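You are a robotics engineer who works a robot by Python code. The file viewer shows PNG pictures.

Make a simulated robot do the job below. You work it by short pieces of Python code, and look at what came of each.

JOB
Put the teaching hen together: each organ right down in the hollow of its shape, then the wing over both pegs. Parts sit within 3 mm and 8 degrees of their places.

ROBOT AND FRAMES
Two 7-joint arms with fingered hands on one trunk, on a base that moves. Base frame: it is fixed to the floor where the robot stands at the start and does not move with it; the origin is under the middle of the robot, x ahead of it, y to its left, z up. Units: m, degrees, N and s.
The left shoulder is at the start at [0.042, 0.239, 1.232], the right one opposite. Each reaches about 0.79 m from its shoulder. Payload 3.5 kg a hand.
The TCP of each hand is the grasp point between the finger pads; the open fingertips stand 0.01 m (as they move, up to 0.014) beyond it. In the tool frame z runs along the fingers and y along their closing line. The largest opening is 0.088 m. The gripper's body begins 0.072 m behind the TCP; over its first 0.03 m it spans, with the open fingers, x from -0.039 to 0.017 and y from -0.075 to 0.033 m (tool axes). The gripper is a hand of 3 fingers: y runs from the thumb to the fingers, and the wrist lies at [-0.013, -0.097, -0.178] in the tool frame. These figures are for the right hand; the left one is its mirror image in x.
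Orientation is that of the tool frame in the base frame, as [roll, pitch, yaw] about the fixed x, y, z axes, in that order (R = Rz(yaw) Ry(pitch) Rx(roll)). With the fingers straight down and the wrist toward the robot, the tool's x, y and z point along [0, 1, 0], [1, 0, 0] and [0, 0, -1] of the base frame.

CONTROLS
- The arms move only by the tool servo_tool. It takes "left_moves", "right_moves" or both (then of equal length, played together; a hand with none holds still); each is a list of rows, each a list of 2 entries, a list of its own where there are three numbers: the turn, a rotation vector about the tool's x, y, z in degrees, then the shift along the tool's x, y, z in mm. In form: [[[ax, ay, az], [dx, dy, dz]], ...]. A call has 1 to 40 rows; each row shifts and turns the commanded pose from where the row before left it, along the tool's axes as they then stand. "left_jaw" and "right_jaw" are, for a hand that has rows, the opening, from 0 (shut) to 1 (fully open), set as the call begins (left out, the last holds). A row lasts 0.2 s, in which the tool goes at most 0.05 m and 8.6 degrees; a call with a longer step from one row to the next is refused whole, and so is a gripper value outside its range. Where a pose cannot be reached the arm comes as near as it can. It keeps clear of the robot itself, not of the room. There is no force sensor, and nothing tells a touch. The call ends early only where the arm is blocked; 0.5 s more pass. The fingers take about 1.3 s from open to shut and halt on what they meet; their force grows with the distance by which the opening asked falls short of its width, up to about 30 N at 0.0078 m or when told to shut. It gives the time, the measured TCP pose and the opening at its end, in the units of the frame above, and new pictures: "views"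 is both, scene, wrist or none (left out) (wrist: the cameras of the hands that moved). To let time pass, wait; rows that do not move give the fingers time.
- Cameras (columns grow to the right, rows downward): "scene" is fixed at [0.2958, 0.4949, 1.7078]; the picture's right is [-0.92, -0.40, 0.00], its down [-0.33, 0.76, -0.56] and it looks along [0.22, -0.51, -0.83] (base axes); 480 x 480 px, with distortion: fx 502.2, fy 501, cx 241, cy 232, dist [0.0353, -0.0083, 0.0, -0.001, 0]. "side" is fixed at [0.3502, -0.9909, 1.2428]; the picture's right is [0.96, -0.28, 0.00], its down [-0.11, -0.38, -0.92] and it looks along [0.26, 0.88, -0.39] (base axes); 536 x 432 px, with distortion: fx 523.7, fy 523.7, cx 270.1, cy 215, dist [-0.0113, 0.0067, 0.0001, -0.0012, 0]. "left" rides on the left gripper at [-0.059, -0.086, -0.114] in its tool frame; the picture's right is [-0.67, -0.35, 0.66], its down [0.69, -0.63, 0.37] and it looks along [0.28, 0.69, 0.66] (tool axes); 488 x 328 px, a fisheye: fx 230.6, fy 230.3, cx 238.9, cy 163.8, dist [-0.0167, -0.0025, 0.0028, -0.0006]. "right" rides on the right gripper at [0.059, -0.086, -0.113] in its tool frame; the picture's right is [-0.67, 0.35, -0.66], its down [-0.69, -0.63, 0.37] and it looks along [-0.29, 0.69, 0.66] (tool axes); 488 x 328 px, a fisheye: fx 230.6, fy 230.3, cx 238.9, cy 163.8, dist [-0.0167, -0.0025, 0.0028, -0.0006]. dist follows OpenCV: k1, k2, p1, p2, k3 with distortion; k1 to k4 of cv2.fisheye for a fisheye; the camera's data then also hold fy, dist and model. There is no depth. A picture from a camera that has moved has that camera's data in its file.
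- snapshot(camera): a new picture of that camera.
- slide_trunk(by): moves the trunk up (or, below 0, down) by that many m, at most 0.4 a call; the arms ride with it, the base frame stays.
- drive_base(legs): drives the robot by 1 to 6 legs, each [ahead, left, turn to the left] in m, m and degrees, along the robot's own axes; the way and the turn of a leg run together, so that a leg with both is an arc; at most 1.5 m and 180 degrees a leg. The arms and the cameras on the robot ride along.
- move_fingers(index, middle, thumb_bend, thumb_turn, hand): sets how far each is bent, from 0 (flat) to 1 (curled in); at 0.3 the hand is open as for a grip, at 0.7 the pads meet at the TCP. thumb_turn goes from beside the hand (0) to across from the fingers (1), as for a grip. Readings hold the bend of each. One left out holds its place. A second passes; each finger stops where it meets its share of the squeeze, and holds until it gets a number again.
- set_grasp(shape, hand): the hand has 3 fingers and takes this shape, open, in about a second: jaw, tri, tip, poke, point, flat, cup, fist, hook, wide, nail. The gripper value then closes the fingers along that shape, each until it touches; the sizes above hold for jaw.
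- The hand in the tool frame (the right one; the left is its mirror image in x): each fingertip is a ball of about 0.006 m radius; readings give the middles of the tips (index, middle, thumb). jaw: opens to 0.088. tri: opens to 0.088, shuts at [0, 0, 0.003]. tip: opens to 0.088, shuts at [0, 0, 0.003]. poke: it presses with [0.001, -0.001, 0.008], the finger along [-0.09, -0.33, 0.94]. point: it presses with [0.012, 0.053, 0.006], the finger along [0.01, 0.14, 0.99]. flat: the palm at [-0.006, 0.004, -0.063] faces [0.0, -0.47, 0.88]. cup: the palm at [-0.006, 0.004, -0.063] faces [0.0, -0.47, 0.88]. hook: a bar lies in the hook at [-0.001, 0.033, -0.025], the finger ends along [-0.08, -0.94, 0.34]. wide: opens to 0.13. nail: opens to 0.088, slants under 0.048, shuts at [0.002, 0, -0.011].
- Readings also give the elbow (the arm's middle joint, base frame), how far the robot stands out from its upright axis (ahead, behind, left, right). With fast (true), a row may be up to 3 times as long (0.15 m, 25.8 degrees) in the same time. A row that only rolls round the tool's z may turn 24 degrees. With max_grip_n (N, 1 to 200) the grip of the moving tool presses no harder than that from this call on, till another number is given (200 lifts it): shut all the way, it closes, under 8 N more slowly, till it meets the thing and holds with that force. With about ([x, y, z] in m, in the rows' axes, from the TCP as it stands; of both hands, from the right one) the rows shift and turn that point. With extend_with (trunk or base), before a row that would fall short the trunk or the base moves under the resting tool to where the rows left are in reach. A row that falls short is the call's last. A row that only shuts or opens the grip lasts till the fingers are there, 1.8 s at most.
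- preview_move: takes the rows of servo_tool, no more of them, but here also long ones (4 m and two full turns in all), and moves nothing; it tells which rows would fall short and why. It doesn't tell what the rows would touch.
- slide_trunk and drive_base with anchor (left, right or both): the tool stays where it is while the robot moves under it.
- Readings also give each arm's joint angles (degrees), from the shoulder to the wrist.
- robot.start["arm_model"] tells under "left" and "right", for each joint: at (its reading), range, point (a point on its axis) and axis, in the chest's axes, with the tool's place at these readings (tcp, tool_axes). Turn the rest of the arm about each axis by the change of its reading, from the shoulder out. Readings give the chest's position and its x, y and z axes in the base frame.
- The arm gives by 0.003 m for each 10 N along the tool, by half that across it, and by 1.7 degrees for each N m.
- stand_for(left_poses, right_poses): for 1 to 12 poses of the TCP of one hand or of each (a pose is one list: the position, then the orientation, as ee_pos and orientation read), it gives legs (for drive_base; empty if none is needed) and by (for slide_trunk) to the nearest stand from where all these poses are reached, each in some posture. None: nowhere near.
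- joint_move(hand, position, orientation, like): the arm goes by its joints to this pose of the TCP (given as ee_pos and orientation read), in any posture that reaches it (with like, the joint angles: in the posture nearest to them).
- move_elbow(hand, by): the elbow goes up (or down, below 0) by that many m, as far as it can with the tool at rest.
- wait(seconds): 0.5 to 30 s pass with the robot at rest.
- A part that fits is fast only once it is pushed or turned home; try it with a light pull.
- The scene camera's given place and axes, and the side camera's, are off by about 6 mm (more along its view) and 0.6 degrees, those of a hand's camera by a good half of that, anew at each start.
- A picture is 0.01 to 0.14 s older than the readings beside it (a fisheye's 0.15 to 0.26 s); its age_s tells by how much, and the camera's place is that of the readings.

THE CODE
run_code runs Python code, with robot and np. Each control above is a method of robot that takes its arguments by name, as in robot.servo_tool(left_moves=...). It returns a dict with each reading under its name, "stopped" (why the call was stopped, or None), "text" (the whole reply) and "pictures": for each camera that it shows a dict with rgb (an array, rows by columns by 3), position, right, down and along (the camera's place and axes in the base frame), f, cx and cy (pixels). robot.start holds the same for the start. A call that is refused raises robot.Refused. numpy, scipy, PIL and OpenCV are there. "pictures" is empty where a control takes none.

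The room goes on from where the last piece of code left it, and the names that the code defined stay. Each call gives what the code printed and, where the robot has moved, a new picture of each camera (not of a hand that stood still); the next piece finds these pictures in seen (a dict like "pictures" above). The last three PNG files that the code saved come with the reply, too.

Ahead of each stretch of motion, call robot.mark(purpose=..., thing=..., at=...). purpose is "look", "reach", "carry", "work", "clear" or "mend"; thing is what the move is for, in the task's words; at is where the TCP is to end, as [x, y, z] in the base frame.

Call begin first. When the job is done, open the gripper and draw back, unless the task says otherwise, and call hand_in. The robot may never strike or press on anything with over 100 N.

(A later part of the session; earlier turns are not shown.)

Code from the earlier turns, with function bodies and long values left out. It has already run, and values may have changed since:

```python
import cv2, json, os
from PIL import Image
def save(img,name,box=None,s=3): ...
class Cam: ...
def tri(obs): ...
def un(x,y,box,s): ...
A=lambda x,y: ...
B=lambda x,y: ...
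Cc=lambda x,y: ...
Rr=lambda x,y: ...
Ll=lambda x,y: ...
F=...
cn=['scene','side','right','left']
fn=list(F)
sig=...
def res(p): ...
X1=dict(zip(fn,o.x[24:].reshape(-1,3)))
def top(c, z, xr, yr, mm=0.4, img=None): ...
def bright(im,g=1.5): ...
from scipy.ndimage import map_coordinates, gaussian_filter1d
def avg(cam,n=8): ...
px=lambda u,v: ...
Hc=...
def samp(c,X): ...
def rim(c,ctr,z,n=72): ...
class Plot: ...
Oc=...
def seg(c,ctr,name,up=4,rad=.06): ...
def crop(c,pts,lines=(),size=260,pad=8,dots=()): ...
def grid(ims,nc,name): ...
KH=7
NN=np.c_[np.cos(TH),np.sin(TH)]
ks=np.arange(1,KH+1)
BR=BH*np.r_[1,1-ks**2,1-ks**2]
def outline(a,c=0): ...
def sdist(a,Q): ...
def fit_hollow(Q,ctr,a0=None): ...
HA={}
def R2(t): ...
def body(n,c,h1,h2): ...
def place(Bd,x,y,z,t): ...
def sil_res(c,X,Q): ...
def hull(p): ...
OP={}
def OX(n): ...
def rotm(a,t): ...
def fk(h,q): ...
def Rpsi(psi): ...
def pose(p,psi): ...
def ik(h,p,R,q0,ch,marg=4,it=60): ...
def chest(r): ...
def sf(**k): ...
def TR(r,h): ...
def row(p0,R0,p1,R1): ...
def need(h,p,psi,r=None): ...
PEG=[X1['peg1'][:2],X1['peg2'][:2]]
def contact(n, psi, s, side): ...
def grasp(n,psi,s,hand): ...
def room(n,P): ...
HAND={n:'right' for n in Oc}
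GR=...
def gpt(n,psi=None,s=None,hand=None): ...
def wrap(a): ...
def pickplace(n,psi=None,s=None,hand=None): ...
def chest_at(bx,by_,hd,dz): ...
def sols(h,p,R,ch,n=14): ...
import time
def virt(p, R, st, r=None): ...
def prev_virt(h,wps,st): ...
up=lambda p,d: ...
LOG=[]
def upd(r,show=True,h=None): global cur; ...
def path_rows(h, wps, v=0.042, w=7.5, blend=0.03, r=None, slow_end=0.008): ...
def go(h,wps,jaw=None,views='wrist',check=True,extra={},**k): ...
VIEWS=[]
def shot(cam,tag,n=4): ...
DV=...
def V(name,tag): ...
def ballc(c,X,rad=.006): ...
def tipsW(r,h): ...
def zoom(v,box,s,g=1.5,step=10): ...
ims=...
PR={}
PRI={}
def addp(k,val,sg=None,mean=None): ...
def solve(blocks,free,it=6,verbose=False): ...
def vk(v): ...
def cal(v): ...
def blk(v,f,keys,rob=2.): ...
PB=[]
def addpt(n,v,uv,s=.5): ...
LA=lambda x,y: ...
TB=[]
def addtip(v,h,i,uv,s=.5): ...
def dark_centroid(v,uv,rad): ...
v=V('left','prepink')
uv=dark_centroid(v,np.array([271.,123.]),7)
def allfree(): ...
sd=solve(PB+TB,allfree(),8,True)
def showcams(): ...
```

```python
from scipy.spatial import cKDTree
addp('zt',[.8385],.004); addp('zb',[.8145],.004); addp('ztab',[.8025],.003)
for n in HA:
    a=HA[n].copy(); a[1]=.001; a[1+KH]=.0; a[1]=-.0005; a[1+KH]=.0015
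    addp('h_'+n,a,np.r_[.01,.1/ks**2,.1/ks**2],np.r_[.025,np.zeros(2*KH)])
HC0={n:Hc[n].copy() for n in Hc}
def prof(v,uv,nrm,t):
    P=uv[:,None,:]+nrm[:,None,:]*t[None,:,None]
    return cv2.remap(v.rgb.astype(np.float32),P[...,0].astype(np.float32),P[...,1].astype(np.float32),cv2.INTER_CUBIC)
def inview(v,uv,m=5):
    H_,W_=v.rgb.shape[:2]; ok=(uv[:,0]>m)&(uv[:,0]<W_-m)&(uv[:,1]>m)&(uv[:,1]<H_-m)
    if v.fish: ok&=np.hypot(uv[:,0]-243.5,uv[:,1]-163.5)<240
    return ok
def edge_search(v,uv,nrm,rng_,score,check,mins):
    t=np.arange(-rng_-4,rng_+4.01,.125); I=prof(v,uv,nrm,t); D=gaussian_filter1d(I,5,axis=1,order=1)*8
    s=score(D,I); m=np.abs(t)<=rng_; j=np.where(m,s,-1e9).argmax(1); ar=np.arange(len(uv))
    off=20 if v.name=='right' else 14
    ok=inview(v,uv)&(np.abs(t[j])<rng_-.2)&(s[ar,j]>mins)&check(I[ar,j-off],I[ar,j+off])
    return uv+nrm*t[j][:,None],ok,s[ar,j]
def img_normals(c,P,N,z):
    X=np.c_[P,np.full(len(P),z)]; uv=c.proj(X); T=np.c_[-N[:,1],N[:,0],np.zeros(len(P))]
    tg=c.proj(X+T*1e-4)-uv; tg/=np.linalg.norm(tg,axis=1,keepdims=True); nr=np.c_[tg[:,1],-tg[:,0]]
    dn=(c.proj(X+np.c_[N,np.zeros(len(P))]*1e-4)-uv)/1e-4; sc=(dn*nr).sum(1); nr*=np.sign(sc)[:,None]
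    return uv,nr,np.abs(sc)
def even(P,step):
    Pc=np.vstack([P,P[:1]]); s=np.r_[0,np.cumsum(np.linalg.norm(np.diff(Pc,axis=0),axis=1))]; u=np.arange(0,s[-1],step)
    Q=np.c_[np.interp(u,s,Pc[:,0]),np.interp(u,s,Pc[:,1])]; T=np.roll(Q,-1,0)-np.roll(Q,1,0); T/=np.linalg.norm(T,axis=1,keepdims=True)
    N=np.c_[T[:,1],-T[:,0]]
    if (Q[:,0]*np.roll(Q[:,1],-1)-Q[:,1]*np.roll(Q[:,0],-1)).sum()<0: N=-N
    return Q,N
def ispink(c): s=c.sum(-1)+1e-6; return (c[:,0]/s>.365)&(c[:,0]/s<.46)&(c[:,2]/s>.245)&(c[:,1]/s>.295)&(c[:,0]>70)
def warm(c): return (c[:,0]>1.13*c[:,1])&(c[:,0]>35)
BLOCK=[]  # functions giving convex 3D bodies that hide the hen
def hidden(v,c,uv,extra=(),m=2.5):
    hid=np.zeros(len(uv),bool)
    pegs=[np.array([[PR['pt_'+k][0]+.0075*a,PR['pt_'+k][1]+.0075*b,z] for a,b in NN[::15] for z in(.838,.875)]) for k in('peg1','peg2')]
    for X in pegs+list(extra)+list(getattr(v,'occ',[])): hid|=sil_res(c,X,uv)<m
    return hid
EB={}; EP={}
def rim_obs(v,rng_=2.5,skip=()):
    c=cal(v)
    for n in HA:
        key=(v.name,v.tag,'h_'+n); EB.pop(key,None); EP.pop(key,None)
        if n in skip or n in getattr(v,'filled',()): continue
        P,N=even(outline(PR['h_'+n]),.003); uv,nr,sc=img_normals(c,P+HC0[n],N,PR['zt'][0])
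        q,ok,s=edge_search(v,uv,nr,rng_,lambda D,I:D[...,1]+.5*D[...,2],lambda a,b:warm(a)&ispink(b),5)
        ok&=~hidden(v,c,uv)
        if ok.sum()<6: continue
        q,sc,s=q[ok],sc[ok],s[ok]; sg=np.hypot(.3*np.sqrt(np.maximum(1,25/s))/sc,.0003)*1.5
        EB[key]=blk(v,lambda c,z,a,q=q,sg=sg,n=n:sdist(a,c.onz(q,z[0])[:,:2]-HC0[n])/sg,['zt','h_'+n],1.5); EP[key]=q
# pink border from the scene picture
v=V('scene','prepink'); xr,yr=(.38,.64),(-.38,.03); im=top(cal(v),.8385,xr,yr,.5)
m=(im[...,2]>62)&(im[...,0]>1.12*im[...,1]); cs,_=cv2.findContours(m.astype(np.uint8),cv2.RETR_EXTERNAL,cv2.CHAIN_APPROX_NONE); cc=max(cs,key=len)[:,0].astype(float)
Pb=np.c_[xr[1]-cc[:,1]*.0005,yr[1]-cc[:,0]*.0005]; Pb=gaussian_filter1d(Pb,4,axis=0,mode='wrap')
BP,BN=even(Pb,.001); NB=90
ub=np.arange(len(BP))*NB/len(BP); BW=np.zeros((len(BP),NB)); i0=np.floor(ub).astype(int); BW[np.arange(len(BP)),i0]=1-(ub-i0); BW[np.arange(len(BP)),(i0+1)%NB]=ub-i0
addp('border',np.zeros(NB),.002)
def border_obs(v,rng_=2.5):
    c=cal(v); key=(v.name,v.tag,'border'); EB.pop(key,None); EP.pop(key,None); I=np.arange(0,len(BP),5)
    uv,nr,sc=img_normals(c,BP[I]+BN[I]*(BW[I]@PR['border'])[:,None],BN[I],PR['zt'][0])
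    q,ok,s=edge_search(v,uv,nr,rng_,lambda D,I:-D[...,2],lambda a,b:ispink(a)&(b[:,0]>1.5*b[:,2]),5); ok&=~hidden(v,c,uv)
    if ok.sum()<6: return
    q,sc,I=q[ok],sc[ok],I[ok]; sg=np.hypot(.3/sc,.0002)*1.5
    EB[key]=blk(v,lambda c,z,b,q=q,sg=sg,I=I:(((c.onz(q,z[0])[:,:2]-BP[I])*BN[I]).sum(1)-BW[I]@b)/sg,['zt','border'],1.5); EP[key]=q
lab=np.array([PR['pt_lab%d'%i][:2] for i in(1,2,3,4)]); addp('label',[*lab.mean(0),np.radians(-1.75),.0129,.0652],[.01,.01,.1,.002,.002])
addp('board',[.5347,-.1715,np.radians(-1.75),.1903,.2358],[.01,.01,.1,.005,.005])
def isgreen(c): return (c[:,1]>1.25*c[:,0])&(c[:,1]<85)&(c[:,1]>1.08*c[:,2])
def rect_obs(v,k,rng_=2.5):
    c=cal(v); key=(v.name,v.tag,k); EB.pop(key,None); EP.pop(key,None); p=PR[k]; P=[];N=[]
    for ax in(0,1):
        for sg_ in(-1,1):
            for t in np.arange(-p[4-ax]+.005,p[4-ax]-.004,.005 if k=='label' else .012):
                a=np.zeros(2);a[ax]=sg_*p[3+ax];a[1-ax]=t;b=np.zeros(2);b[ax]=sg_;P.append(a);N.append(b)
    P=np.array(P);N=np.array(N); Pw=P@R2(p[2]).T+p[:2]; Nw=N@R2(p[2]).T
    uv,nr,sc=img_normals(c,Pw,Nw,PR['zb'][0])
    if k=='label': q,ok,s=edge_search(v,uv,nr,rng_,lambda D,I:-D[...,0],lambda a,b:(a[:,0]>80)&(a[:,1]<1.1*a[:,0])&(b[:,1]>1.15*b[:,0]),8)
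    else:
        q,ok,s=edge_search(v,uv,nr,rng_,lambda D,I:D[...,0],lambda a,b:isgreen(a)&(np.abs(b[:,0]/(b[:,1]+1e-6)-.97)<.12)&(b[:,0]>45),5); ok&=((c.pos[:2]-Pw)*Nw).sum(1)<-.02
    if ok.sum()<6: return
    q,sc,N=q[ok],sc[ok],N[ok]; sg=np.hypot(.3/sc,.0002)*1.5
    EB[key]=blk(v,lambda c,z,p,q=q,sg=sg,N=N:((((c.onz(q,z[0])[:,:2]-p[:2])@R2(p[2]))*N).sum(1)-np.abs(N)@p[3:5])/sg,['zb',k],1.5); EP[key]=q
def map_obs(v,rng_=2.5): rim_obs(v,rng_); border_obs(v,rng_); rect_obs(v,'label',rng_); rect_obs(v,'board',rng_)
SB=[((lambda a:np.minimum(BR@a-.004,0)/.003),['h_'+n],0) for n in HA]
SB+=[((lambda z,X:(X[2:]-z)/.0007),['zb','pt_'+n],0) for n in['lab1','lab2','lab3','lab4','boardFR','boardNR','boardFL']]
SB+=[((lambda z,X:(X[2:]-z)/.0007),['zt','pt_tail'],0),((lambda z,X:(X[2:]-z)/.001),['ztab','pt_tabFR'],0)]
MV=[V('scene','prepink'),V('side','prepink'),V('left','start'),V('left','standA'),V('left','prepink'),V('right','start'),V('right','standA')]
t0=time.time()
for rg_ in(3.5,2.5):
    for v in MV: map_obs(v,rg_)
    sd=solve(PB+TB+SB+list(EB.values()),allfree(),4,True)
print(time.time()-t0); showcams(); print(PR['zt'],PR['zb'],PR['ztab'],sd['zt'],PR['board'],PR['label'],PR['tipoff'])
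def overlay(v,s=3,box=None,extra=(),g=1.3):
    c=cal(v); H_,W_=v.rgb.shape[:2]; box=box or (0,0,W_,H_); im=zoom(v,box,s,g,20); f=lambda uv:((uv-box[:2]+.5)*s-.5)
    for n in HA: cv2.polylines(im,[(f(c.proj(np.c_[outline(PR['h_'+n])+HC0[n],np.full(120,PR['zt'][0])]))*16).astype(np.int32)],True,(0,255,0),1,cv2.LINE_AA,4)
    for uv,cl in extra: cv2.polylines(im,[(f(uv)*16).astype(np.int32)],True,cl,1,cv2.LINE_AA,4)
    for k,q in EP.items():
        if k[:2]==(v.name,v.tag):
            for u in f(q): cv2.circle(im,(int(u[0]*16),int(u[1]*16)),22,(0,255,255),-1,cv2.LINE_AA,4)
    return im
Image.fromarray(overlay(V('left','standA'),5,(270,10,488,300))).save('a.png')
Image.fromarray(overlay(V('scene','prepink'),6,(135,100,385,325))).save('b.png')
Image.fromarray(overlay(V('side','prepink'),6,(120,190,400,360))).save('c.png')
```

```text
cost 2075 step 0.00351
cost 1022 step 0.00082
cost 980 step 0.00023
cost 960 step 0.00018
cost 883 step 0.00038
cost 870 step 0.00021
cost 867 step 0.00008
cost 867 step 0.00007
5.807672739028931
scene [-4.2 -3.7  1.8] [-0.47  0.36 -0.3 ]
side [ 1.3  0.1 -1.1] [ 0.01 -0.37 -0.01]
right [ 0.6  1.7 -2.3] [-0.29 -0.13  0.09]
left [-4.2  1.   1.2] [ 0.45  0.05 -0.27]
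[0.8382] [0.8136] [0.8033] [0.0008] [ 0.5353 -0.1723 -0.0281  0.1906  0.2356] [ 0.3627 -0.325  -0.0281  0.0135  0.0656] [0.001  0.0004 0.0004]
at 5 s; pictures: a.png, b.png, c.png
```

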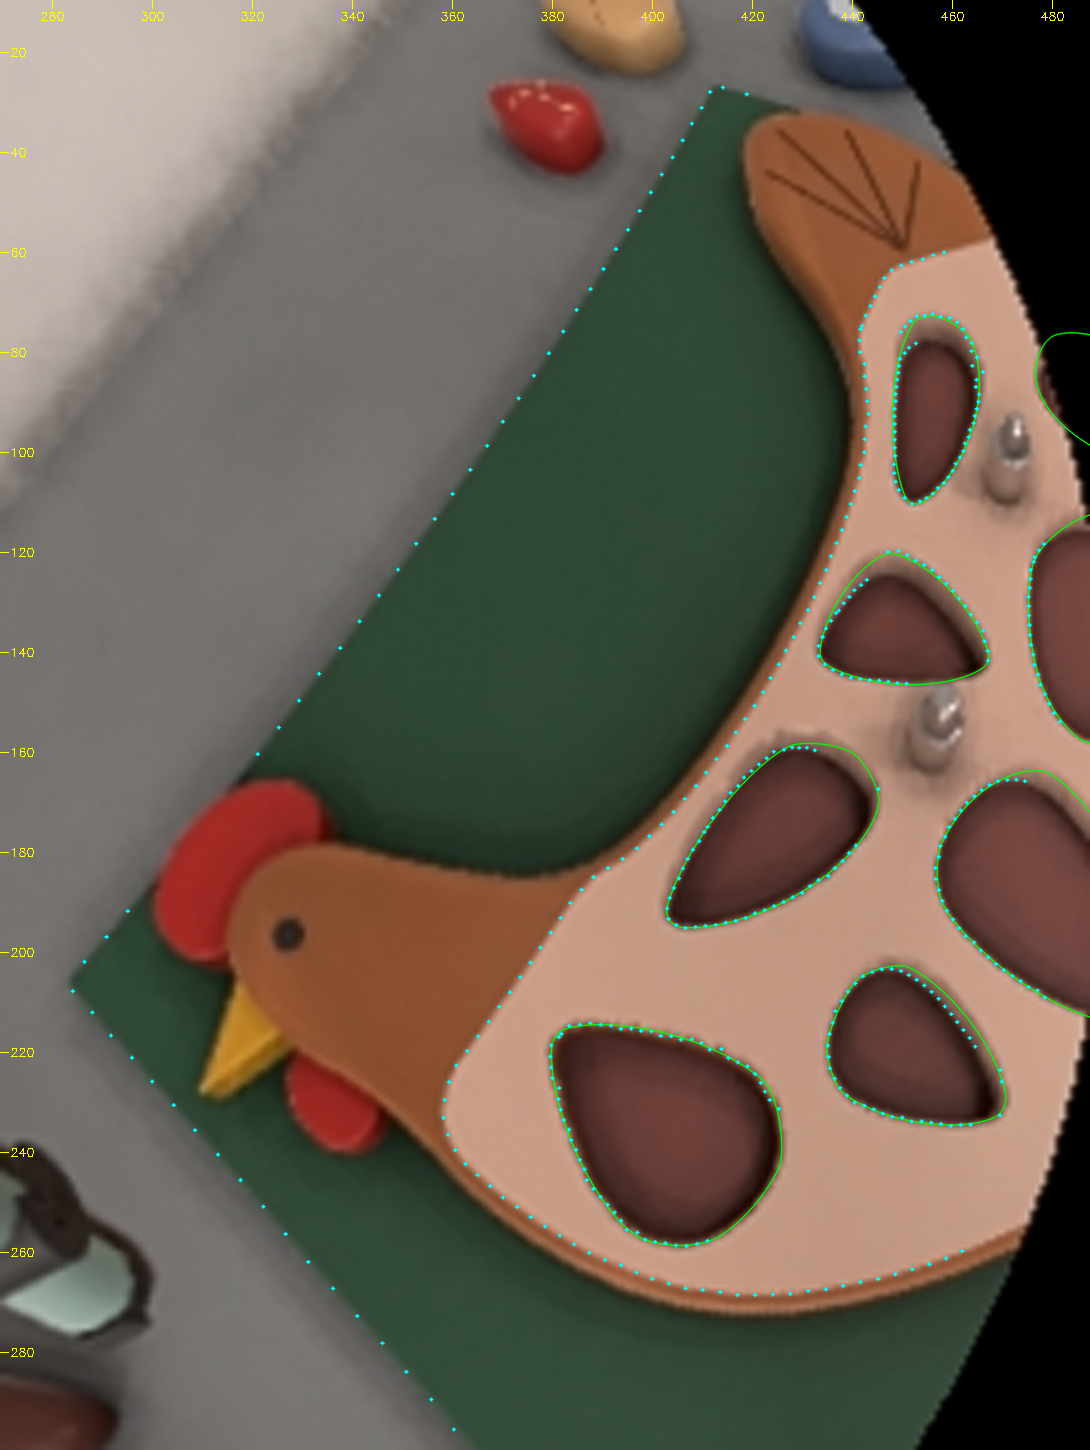

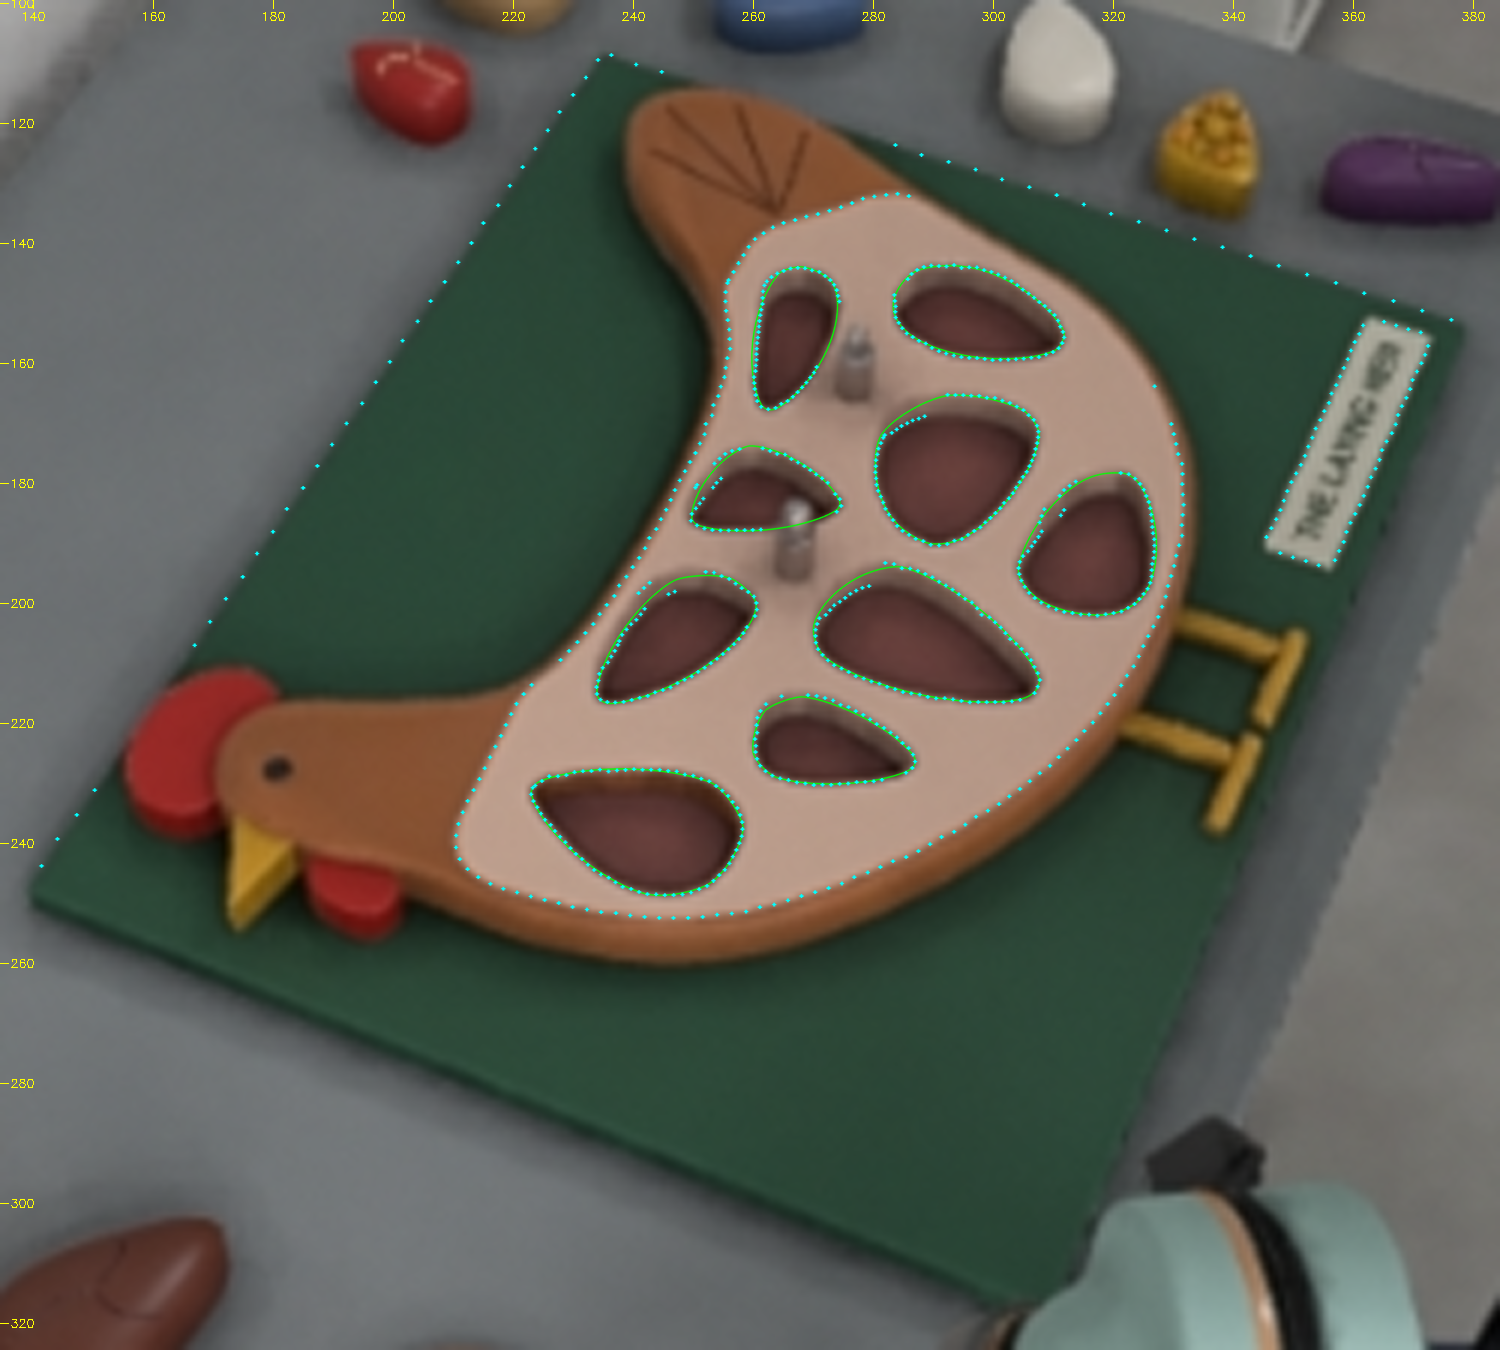

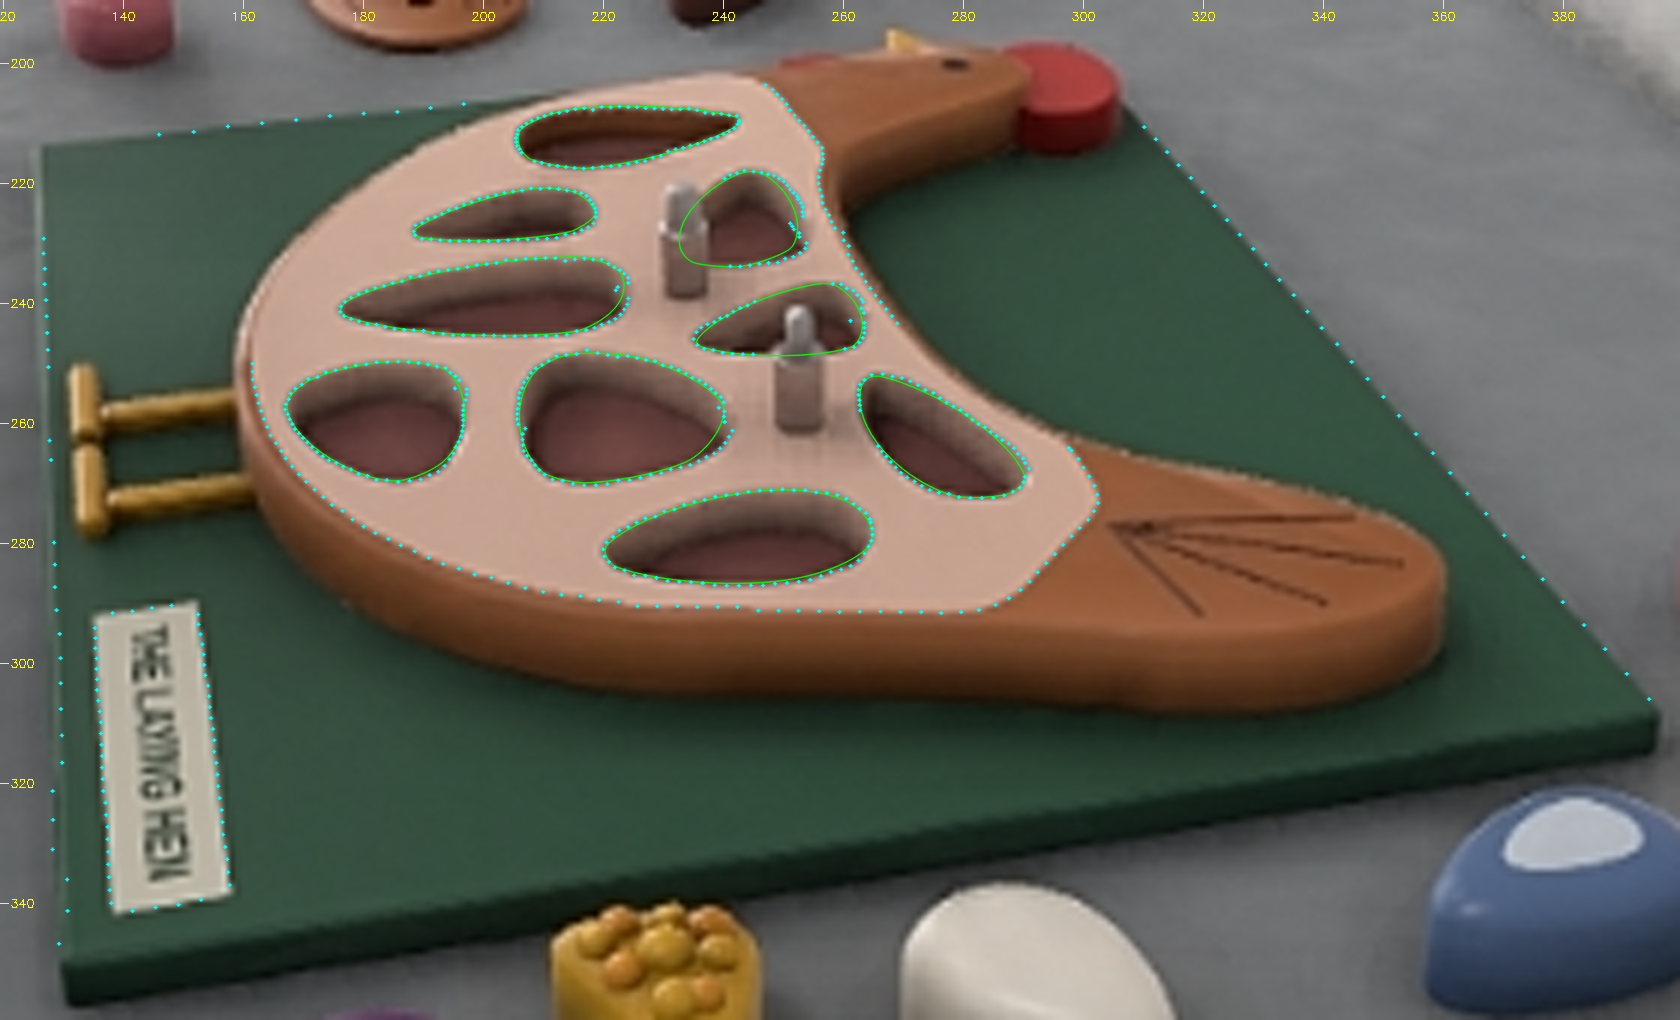

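```python
def outermost(D,I):
    s=D[...,1]+.5*D[...,2]; pk=np.zeros(s.shape,bool); pk[:,1:-1]=(s[:,1:-1]>=s[:,:-2])&(s[:,1:-1]>s[:,2:])
    pk&=s>np.maximum(6,.3*s[:,32:-32].max(1,keepdims=True)); pk[:,:33]=False; pk[:,-33:]=False
    j=s.shape[1]-1-pk[:,::-1].argmax(1); o=np.zeros_like(s); ar=np.arange(len(s)); o[ar,j]=s[ar,j]*pk.any(1); return o
def rim_obs(v,rng_=2.5,skip=()):
    c=cal(v)
    for n in HA:
        key=(v.name,v.tag,'h_'+n); EB.pop(key,None); EP.pop(key,None)
        if n in skip or n in getattr(v,'filled',()): continue
        P,N=even(outline(PR['h_'+n]),.003); uv,nr,sc=img_normals(c,P+HC0[n],N,PR['zt'][0])
        ww=-((c.proj(np.c_[P+HC0[n],np.full(len(P),PR['zt'][0]-.012)])-uv)*nr).sum(1)
        q,ok,s=edge_search(v,uv,nr,rng_,outermost,lambda a,b:warm(a)&ispink(b),5)
        ok&=~hidden(v,c,uv); ok&=(ww<.6)|(ww>(4.5 if v.name=='right' else 2.8))|(n=='tan')
        if ok.sum()<6: continue
        q,sc,s=q[ok],sc[ok],s[ok]; sg=np.hypot(.3*np.sqrt(np.maximum(1,25/s))/sc,.0003)*1.5
        EB[key]=blk(v,lambda c,z,a,q=q,sg=sg,n=n:sdist(a,c.onz(q,z[0])[:,:2]-HC0[n])/sg,['zt','h_'+n],1.5); EP[key]=q
for rg_ in(3,2):
    for v in MV: map_obs(v,rg_)
    sd=solve(PB+TB+SB+list(EB.values()),allfree(),4)
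showcams(); print(PR['zt'],PR['zb'],PR['ztab'])
# depth of the hollows
for v in [V('side','prepink'),V('scene','prepink'),V('right','start')]:
  c=cal(v); out=[]
  for n in ['white','orange','blue','brown','purple']:
    P,N=even(outline(PR['h_'+n]),.002); P=P+HC0[n]; d=P-c.pos[:2]; d/=np.linalg.norm(d,axis=1,keepdims=True); m=(d*N).sum(1)>.93
    zs=np.arange(-.004,.024,.0002); X=np.stack([np.c_[P[m],np.full(m.sum(),PR['zt'][0]-z)] for z in zs]); I=samp(c,X).mean(1)
    ch=I[:,1]/I[:,0]; g=gaussian_filter1d(ch,3,order=1); k=zs>.006; out.append(round(zs[k][g[k].argmin()]*1000,1))
  print(v.name,out)
# organs
addp('clear',[.0015],.0007)
for n in Oc:
    addp('o_'+n,[OP[n][0]-.0008,OP[n][1]+.002,OP[n][2]],[.02,.02,.5]); addp('s_'+n,[.021,.007],[.003,.003]); addp('d_'+n,np.zeros(2*KH+1),np.r_[.0005,1e-6,[.0004]*(KH-1),1e-6,[.0004]*(KH-1)])
def bodyp(a,c,s,d):
    o=outline(a+d,c[0])[::2]; m=np.array([a[1],a[1+KH]]); o=o-m; L=[np.c_[o+m,np.zeros(len(o))]]
    for ph in np.radians([0,20,40,60,80]): L.append(np.c_[o*np.cos(ph)+m,np.full(len(o),s[0]+s[1]*np.sin(ph))])
    return np.vstack(L)
def bodyn(n): return bodyp(PR['h_'+n],PR['clear'],PR['s_'+n],PR['d_'+n])
def OX(n): p=PR['o_'+n]; return place(bodyn(n),p[0],p[1],PR['ztab'][0],p[2])
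def chroma(c): return c/(c.sum(-1,keepdims=True)+10)
def isorgan(n,c):
    R,G,B=c[:,0],c[:,1],c[:,2]
    return {'pink':(R>1.45*G)&(B>.93*G)&(R>45),'brown':(R>1.35*G)&(R<125),'orange':(R>1.55*G)&(G>1.3*B),'tan':(R>1.13*G)&(G>1.22*B),'red':R>2*G,'blue':B>1.25*R,'white':(G>60)&(R>.95*G)&(R<1.14*G)&(B<G),'yellow':(G>1.9*B)&(R>G),'purple':(B>1.25*G)&(R>1.2*G)}[n]
def handmask(v):
    if not v.fish: return None
    if hasattr(v,'hm'): return v.hm
    I=v.rgb; R,G,B=I[...,0],I[...,1],I[...,2]
    m=((G>1.07*R)&(B>.85*G)&(B<1.1*G)&(G>45))|((I.max(-1)<52)&(R<1.3*G)&(G<1.2*R)&(B<1.22*G))
    v.hm=cv2.dilate(cv2.morphologyEx(m.astype(np.uint8),cv2.MORPH_OPEN,np.ones((3,3),np.uint8)),np.ones((7,7),np.uint8))>0; return v.hm
def sil_points(v,n,X,rng_,others=()):
    c=cal(v); uv,nr=even(hull(c.proj(X)),1.5 if not v.fish else 2.)
    def score(D,I):
        w=1/(I.mean(-1)+25); return np.sqrt((D**2).sum(-1)*.3+((D-I*(D.sum(-1)/(I.sum(-1)+1e-6))[...,None])**2).sum(-1)*4)*w*100
    q,ok,s=edge_search(v,uv,nr,rng_,score,lambda a,b:isorgan(n,a)&((n=='white')|~isorgan(n,b)),5)
    hm=handmask(v)
    if hm is not None: ok&=~hm[np.clip(q[:,1].round().astype(int),0,327),np.clip(q[:,0].round().astype(int),0,487)]
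    for Y in others: ok&=sil_res(c,Y,q)>2
    return q[ok],np.linalg.norm(X.mean(0)-c.pos)/c.K[0,0]
def organ_obs(v,n,rng_=2.5):
    key=(v.name,v.tag,'o_'+n); EB.pop(key,None); EP.pop(key,None)
    q,mpp=sil_points(v,n,OX(n),rng_)
    if len(q)<8: return
    sg=np.hypot(.35,.0004/mpp)*1.5
    EB[key]=blk(v,lambda c,z,p,a,cl,s,d:sil_res(c,place(bodyp(a,cl,s,d),p[0],p[1],z[0],p[2]),q)/sg,['ztab','o_'+n,'h_'+n,'clear','s_'+n,'d_'+n],1.5); EP[key]=q
OV={n:[V('scene','standA'),V('side','standA'),V('right','start'),V('right','standA')] for n in Oc}
for n in('pink','brown','orange'): OV[n]=[V('scene','standA'),V('side','standA'),V('left','start'),V('left','prepink')]
OV['brown'].append(V('left','standA'))
for n in('tan','red'): OV[n].append(V('left','standA'))
t0=time.time()
for n in Oc:
    for rg_ in(4,2.5):
        for v in OV[n]: organ_obs(v,n,rg_)
        solve(list(EB.values()),['o_'+n,'s_'+n],3)
sd=solve(PB+TB+SB+list(EB.values()),allfree(),3,True); print(time.time()-t0)
showcams(); print(PR['zt'],PR['zb'],PR['ztab'],PR['clear'])
for n in Oc: print(n,PR['o_'+n][:2],'%.1f'%np.degrees(PR['o_'+n][2]),PR['s_'+n],PR['d_'+n][0].round(4))
def ocrop(v,n,X=None,size=260,key=None):
    c=cal(v); h=hull(c.proj(OX(n) if X is None else X)); q=EP.get((v.name,v.tag,key or 'o_'+n),np.zeros((0,2))); return crop(c,h,[(h,(0,255,0))],size,dots=[(q,(0,255,255))])
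grid([ocrop(v,n,size=230) for n in Oc for v in OV[n][:4]],8,'a.png')
grid([ocrop(V('left','prepink'),n,size=600) for n in ('pink','brown','orange')],3,'b.png')
```

```text
scene [-4.  -2.5  1.3] [-0.54  0.37 -0.28]
side [ 1.7 -0.1 -2.3] [ 0.01 -0.36 -0.01]
right [ 0.3  1.8 -2.1] [-0.3  -0.21  0.07]
left [-4.3  1.6  1.1] [ 0.34  0.06 -0.22]
[0.8383] [0.8138] [0.8035]
side [np.float64(11.6), np.float64(10.8), np.float64(11.0), np.float64(11.4), np.float64(12.4)]
scene [np.float64(13.0), np.float64(13.0), np.float64(13.4), np.float64(13.0), np.float64(15.2)]
right [np.float64(14.0), np.float64(13.6), np.float64(13.6), np.float64(13.4), np.float64(13.8)]
cost 1449 step 0.02166
cost 1000 step 0.01579
cost 940 step 0.01495
6.265514373779297
scene [-4.8 -2.5  2. ] [-0.53  0.34 -0.3 ]
side [ 0.6 -0.8 -1.2] [ 0.06 -0.42 -0.02]
right [ 1.1  1.4 -2.4] [-0.18 -0.07  0.09]
left [-4.3  1.4  0.9] [ 0.39  0.09 -0.26]
[0.8382] [0.8136] [0.8013] [0.0017]
tan [ 0.785  -0.4489] -5.3 [0.0218 0.0097] 0.0005
red [ 0.7851 -0.3605] 168.3 [0.02   0.0086] -0.0012
blue [ 0.6581 -0.4785] -78.3 [0.0215 0.008 ] -0.0003
white [ 0.5366 -0.4769] 120.4 [0.023  0.0063] 0.0003
yellow [ 0.4609 -0.4565] 85.7 [0.0219 0.0064] 0.0002
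purple [ 0.3796 -0.4716] 95.1 [0.0195 0.0088] -0.0005
orange [0.7312 0.2108] -105.0 [0.0206 0.006 ] 0.0005
brown [0.6289 0.1888] 67.6 [0.0199 0.0062] -0.0006
pink [0.3847 0.2013] 37.7 [0.0216 0.005 ] 0.0009
at 5 s; pictures: a.png, b.png
```

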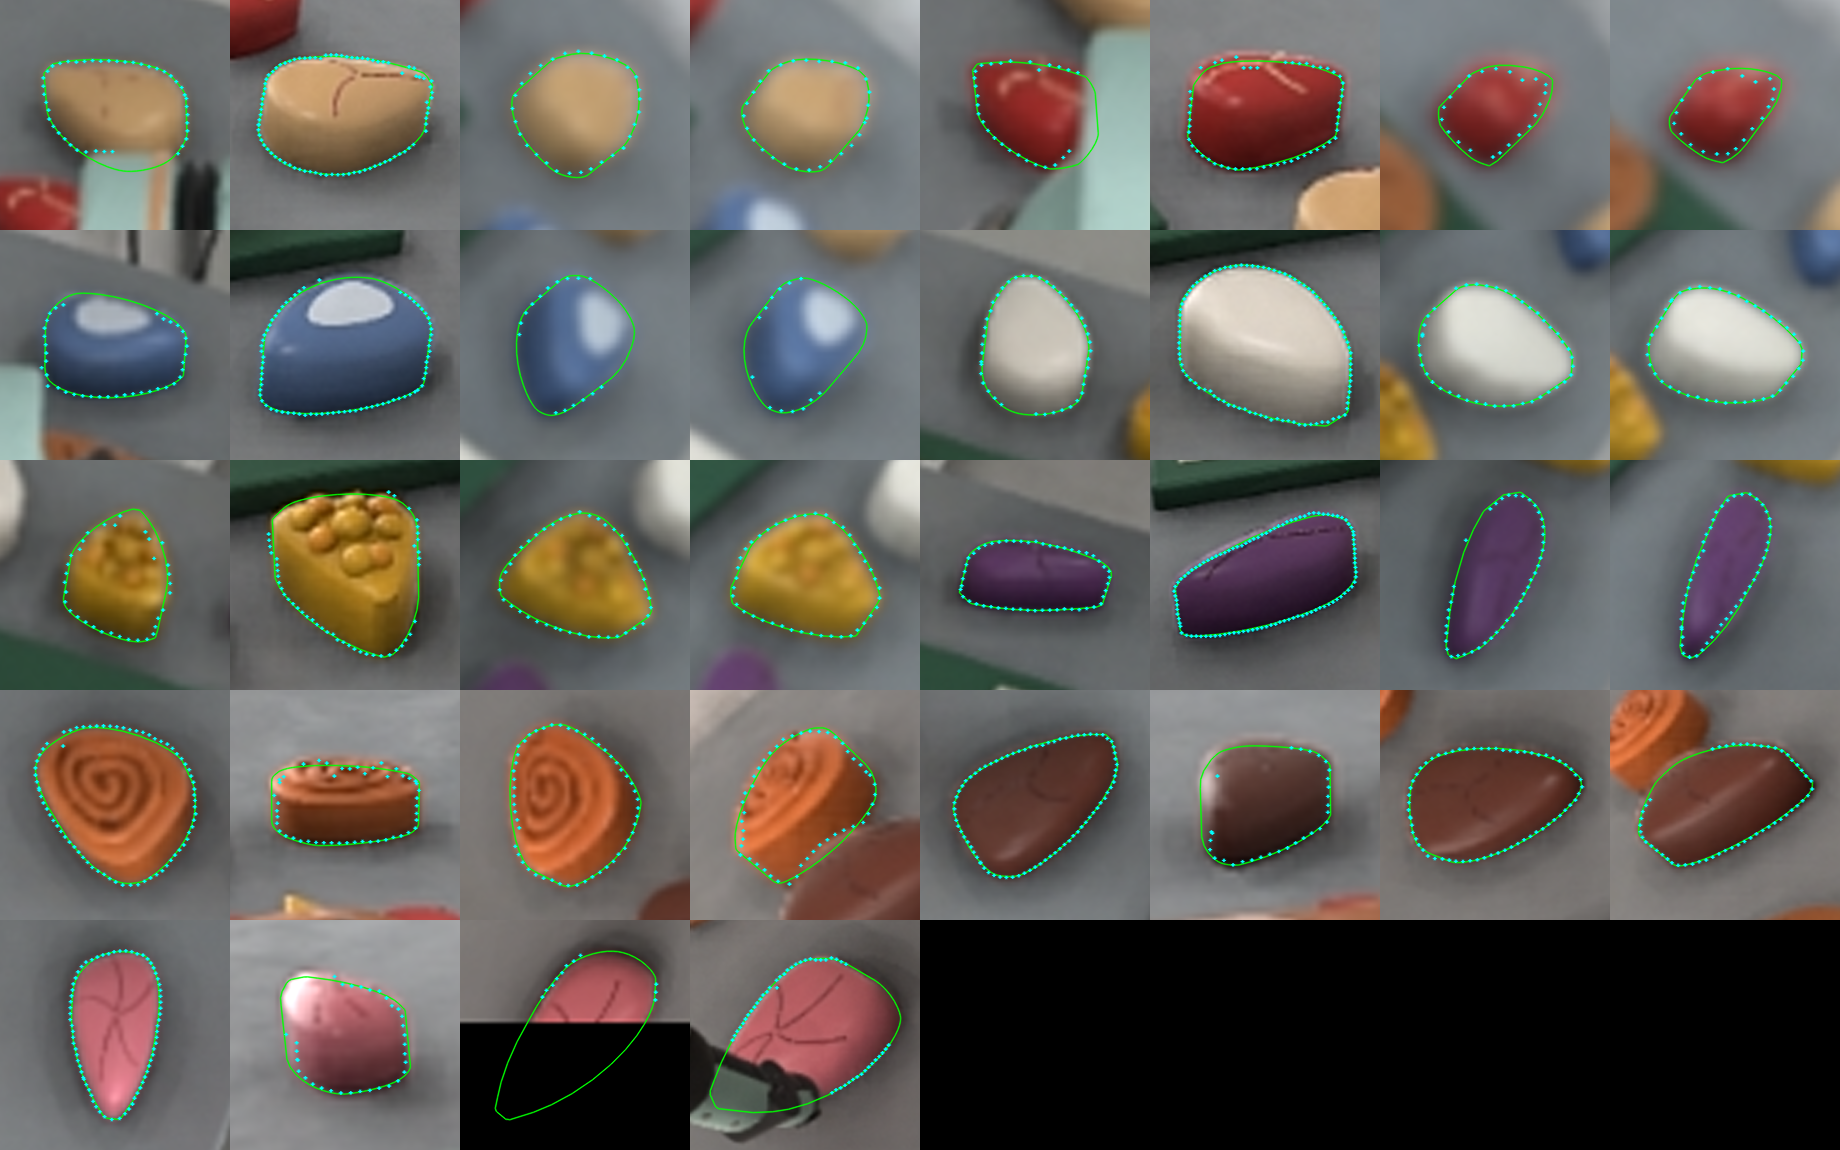

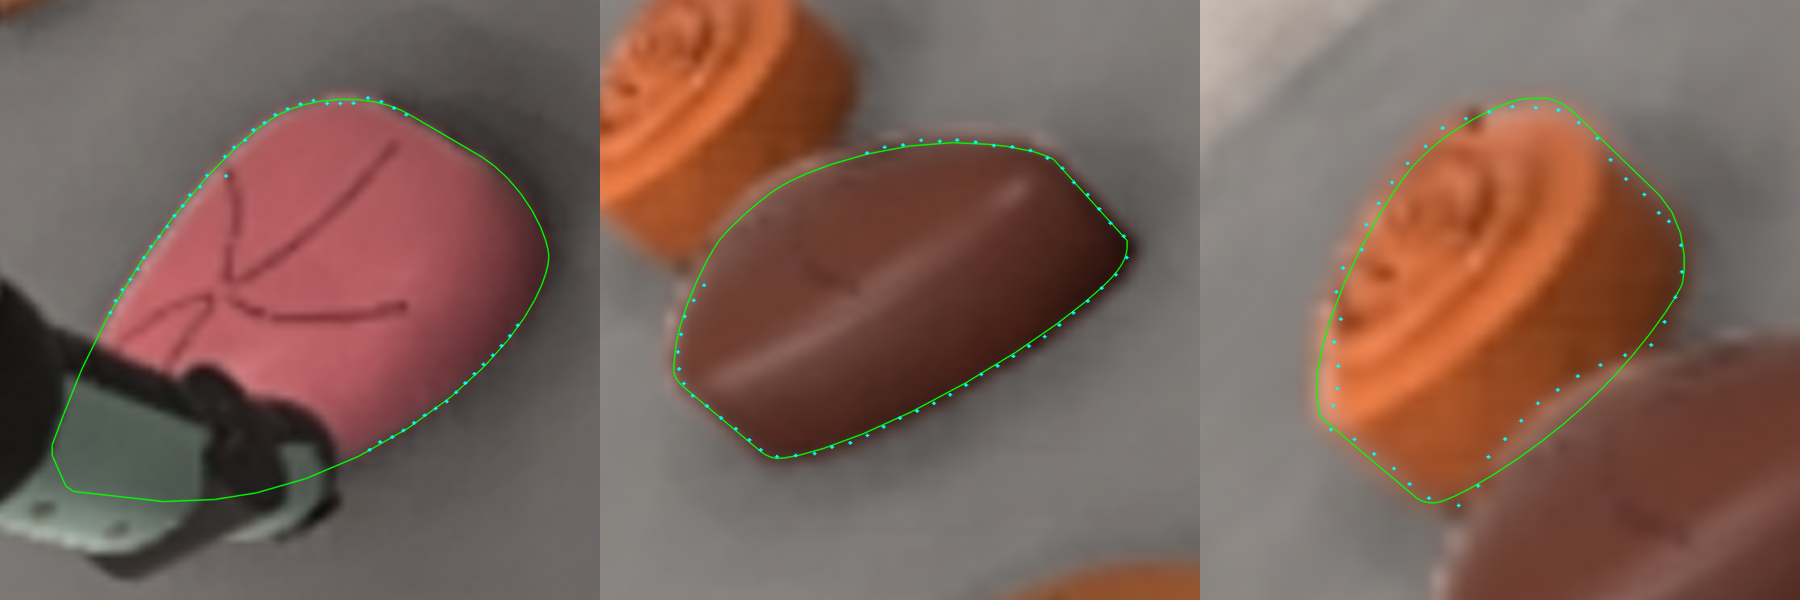

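```python
def sync():
    for n in Oc:
        a=PR['h_'+n].copy(); m=np.array([a[1],a[1+KH]]); a[1]=a[1+KH]=0; HA[n]=a; Hc[n]=HC0[n]+m
        p=PR['o_'+n]; OP[n]=np.r_[p[:2]+R2(p[2])@m,p[2]]
    PEG[0]=PR['pt_peg1'][:2]; PEG[1]=PR['pt_peg2'][:2]
def sil_points(v,n,X,rng_,others=()):
    c=cal(v); uv,nr=even(hull(c.proj(X)),1.5 if not v.fish else 2.)
    def score(D,I):
        w=1/(I.mean((1,2))+25)[:,None]; return np.sqrt((D**2).sum(-1)*.3+((D-I*(D.sum(-1)/(I.sum(-1)+1e-6))[...,None])**2).sum(-1)*3)*w*100
    q,ok,s=edge_search(v,uv,nr,rng_,score,lambda a,b:isorgan(n,a)&((n=='white')|~isorgan(n,b)),4)
    hm=handmask(v)
    if hm is not None: ok&=~hm[np.clip(q[:,1].round().astype(int),0,327),np.clip(q[:,0].round().astype(int),0,487)]
    for Y in others: ok&=sil_res(c,Y,q)>2
    return q[ok],np.linalg.norm(X.mean(0)-c.pos)/c.K[0,0]
for n in('tan','red'):
    for k in(EB,EP): k.pop(('scene','standA','o_'+n),None)
    OV[n][0]=V('scene','prepink')
OV['orange']=OV['orange'][:3]
for k in(EB,EP): k.pop(('left','prepink','o_orange'),None)
for n in Oc:
    for v in OV[n]: organ_obs(v,n,2.5)
def solveall(it=3): return solve(PB+TB+SB+list(EB.values()),allfree(),it)
sd=solveall(4); sync(); showcams(); print(PR['zt'],PR['zb'],PR['ztab'],PR['clear'])
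for n in Oc: print(n,OP[n][:2],'%.1f'%np.degrees(OP[n][2]),PR['s_'+n],PR['d_'+n][0].round(4))
def bestgrasp(n,psi0,span=12,ws=300):
    best=None
    for psi in np.arange(psi0-span,psi0+span+.1,2):
        for s in np.arange(-.016,.0161,.001):
            g=grasp(n,psi,s,HAND[n]); sc=max(abs(g[0][1]),abs(g[1][1]+g[2][1])/2)+abs(s)*ws+abs(g[1][2]-g[2][2])*1000+abs(psi-psi0)*.05
            if best is None or sc<best[0]: best=(sc,psi,s,g)
    sc,psi,s,g=best; print(n,'psi',psi,'s %.0f'%(s*1000),'ang',[round(c[1]) for c in g],'df %.1f'%((g[1][2]-g[2][2])*1000),[room(n,c[0]) for c in g],'w %.1f'%(gpt(n,psi,s)[1]*1000)); return float(psi),float(s)
for n in Oc: GR[n]=bestgrasp(n,GR[n][0])
ZG=float(PR['ztab'][0])+.0215
(a,pa),(b,pb)=pickplace('pink'); a[2]=ZG; print(a,pa)
robot.mark(purpose='reach',thing='pink organ (lung)',at=[float(v) for v in a])
r=go('left',[(a,pa)],v=.025)
```

```text
scene [-4.7 -2.6  2.1] [-0.53  0.34 -0.32]
side [ 1.2 -0.8 -1.3] [ 0.06 -0.39 -0.05]
right [ 1.   1.3 -2.3] [-0.18 -0.08  0.07]
left [-4.3  1.5  1.1] [ 0.35  0.08 -0.24]
[0.8384] [0.8137] [0.8008] [0.0019]
tan [ 0.7847 -0.4453] -5.9 [0.0216 0.0103] 0.0002
red [ 0.7858 -0.3617] 166.8 [0.0213 0.0084] -0.0009
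blue [ 0.6596 -0.4767] -78.2 [0.0212 0.0083] 0.0001
white [ 0.5356 -0.4782] 120.2 [0.0236 0.0054] -0.0001
yellow [ 0.459  -0.4563] 85.6 [0.0219 0.007 ] -0.0001
purple [ 0.3785 -0.4718] 94.7 [0.0199 0.0094] -0.0002
orange [0.7333 0.2107] -104.7 [0.0209 0.0062] 0.0006
brown [0.6267 0.1887] 67.5 [0.0209 0.0067] -0.0002
pink [0.3829 0.2021] 37.6 [0.0227 0.0056] 0.0003
tan psi 97.0 s 11 ang [1, 14, -13] df 0.2 ['red:18', 'red:63', 'red:68'] w 47.4
red psi 87.0 s -6 ang [0, 18, -18] df -1.4 ['brown:5', 'tan:18', 'tan:9'] w 34.5
blue psi -4.0 s 9 ang [-1, 7, -5] df -0.2 ['brown:54', 'orange:10', 'orange:6'] w 44.6
white psi -93.0 s 6 ang [0, 9, -9] df 0.2 ['orange:15', 'purple:54', 'orange:63'] w 43.3
yellow psi -64.0 s 4 ang [-1, 25, -23] df -0.0 ['peg2:8', 'purple:16', 'purple:10'] w 37.0
purple psi 10.0 s -4 ang [1, 5, -4] df -0.2 ['peg1:17', 'peg1:41', 'peg1:49'] w 28.0
orange psi -2.0 s -8 ang [1, -7, 8] df 0.3 ['blue:8', 'peg1:2', 'peg1:11'] w 53.5
brown psi -93.0 s 11 ang [0, -9, 9] df -0.7 ['red:5', 'orange:9', 'orange:5'] w 50.0
pink psi -14.0 s -11 ang [1, -7, 5] df -0.1 ['red:21', 'yellow:27', 'yellow:41'] w 38.1
[0.3873 0.1921 0.8223] 23.58975753567276
left [0.3894, 0.1936, 0.8216] [179.9, 0.5, 113.7] psi 23.7 w 0.062 q [-18.3, 22.5, -10.5, 130.2, 18.5, -95.1, 79.6] elbow [0.0365, 0.2877, 0.9593]
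  tips [[-0.0045, 0.0358, 0.0042], [0.009, 0.0359, 0.0031], [0.0003, -0.0371, 0.0029]]
  t 5.8 base [0.0369, -0.0667, -10.0] chest [0.025, -0.0618, 1.2304] pitch 3.5
  rows 4 err mm [ 2.1  1.5 -0.7] deg [-0.42 -0.29  0.11]
at 6 s; pictures: scene, left, side
```

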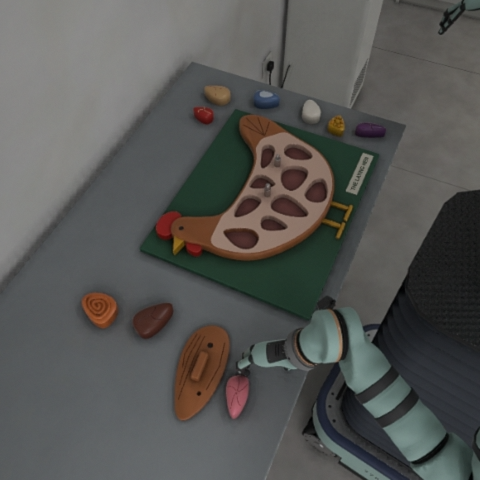

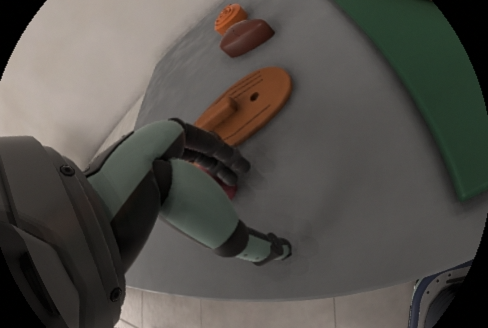

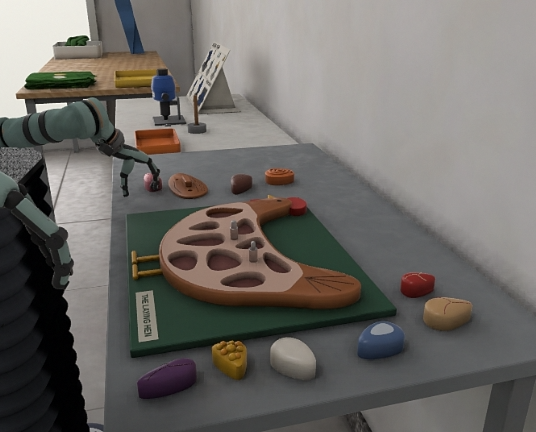

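```python
for k in ['scene','side','left']: shot(k,'miss')
print(np.round(np.array(path_rows('left',[(a,pa)],v=.025,r=V('left','prepink').r)).reshape(-1,6),2))
print(r['text'])
c=cal(V('scene','miss')); print('now',c.onz(np.array([[237.,394.],[235,416]]),.825),'was',c.onz(np.array([[267.3,370],[267,396]]),.825))
grid([zoom(V('scene','miss'),(210,330,310,430),8),zoom(V('side','miss'),(100,125,200,225),8),zoom(V('left','miss'),(180,140,280,240),8,2)],3,'a.png')
grid([zoom(V('scene','prepink'),(210,330,310,430),8),zoom(V('side','prepink'),(100,125,200,225),8)],2,'b.png')
for L in LOG: 
    P,R,_,_=fk('left',L['left_joint angles']); cp,cR=chest(L); print((cp+cR@P-L['left_ee_pos'])*1000)
```

```text
[[-0.    0.   -1.09  0.    0.52 10.55]
 [ 0.    0.   -1.76 -0.02  0.83 16.98]
 [-0.    0.   -1.36 -0.03  0.64 13.1 ]
 [ 0.    0.   -0.79 -0.03  0.37  7.59]]
time_s: 5.8
left_ee_pos: [0.3894, 0.1936, 0.8216]
left_orientation: [179.9, 0.5, 113.7]
left_gripper_width: 0.062
left_shape: jaw
left_bend: [0.43, 0.43, 0.42, 0.99]
left_fingertips: [[-0.0045, 0.0358, 0.0042], [0.009, 0.0359, 0.0031], [0.0003, -0.0371, 0.0029]]
left_joint angles: [-18.3, 22.5, -10.5, 130.2, 18.5, -95.1, 79.6]
left_elbow: [0.0365, 0.2877, 0.9593]
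right_ee_pos: [0.2457, -0.5835, 1.0369]
right_orientation: [-179.8, -0.2, 80.1]
right_gripper_width: 0.0875
right_shape: jaw
right_bend: [0.3, 0.3, 0.3, 0.97]
right_fingertips: [[0.0048, 0.0492, 0.0013], [-0.0093, 0.0497, 0.0029], [-0.0003, -0.0506, 0.0017]]
right_joint angles: [-22.7, 54.4, 44.0, 128.6, 99.0, -98.9, 36.5]
right_elbow: [-0.1039, -0.5383, 1.0857]
left joints allow a turn about the tool's z of: [80.0, -50.0]
trunk travel left (down, up): [-0.305, 0.15]
robot x, y, heading: [0.0369, -0.0667, -10.0]
stands out: [0.359, 0.241, 0.412, 0.567]
chest position: [0.025, -0.0618, 1.2304]
chest axes: [[0.9831, -0.1727, -0.0605], [0.1731, 0.9849, 0.0008], [0.0594, -0.0113, 0.9982]]
now [[0.4178 0.26   0.825 ]
 [0.4061 0.2951 0.825 ]] was [[0.3851 0.1998 0.825 ]
 [0.3687 0.2426 0.825 ]]
[-2.269   1.351   2.2642]
[-1.5571  1.6405  1.5289]
[-4.0631  0.2863  1.3717]
at 6 s; pictures: b.png
```

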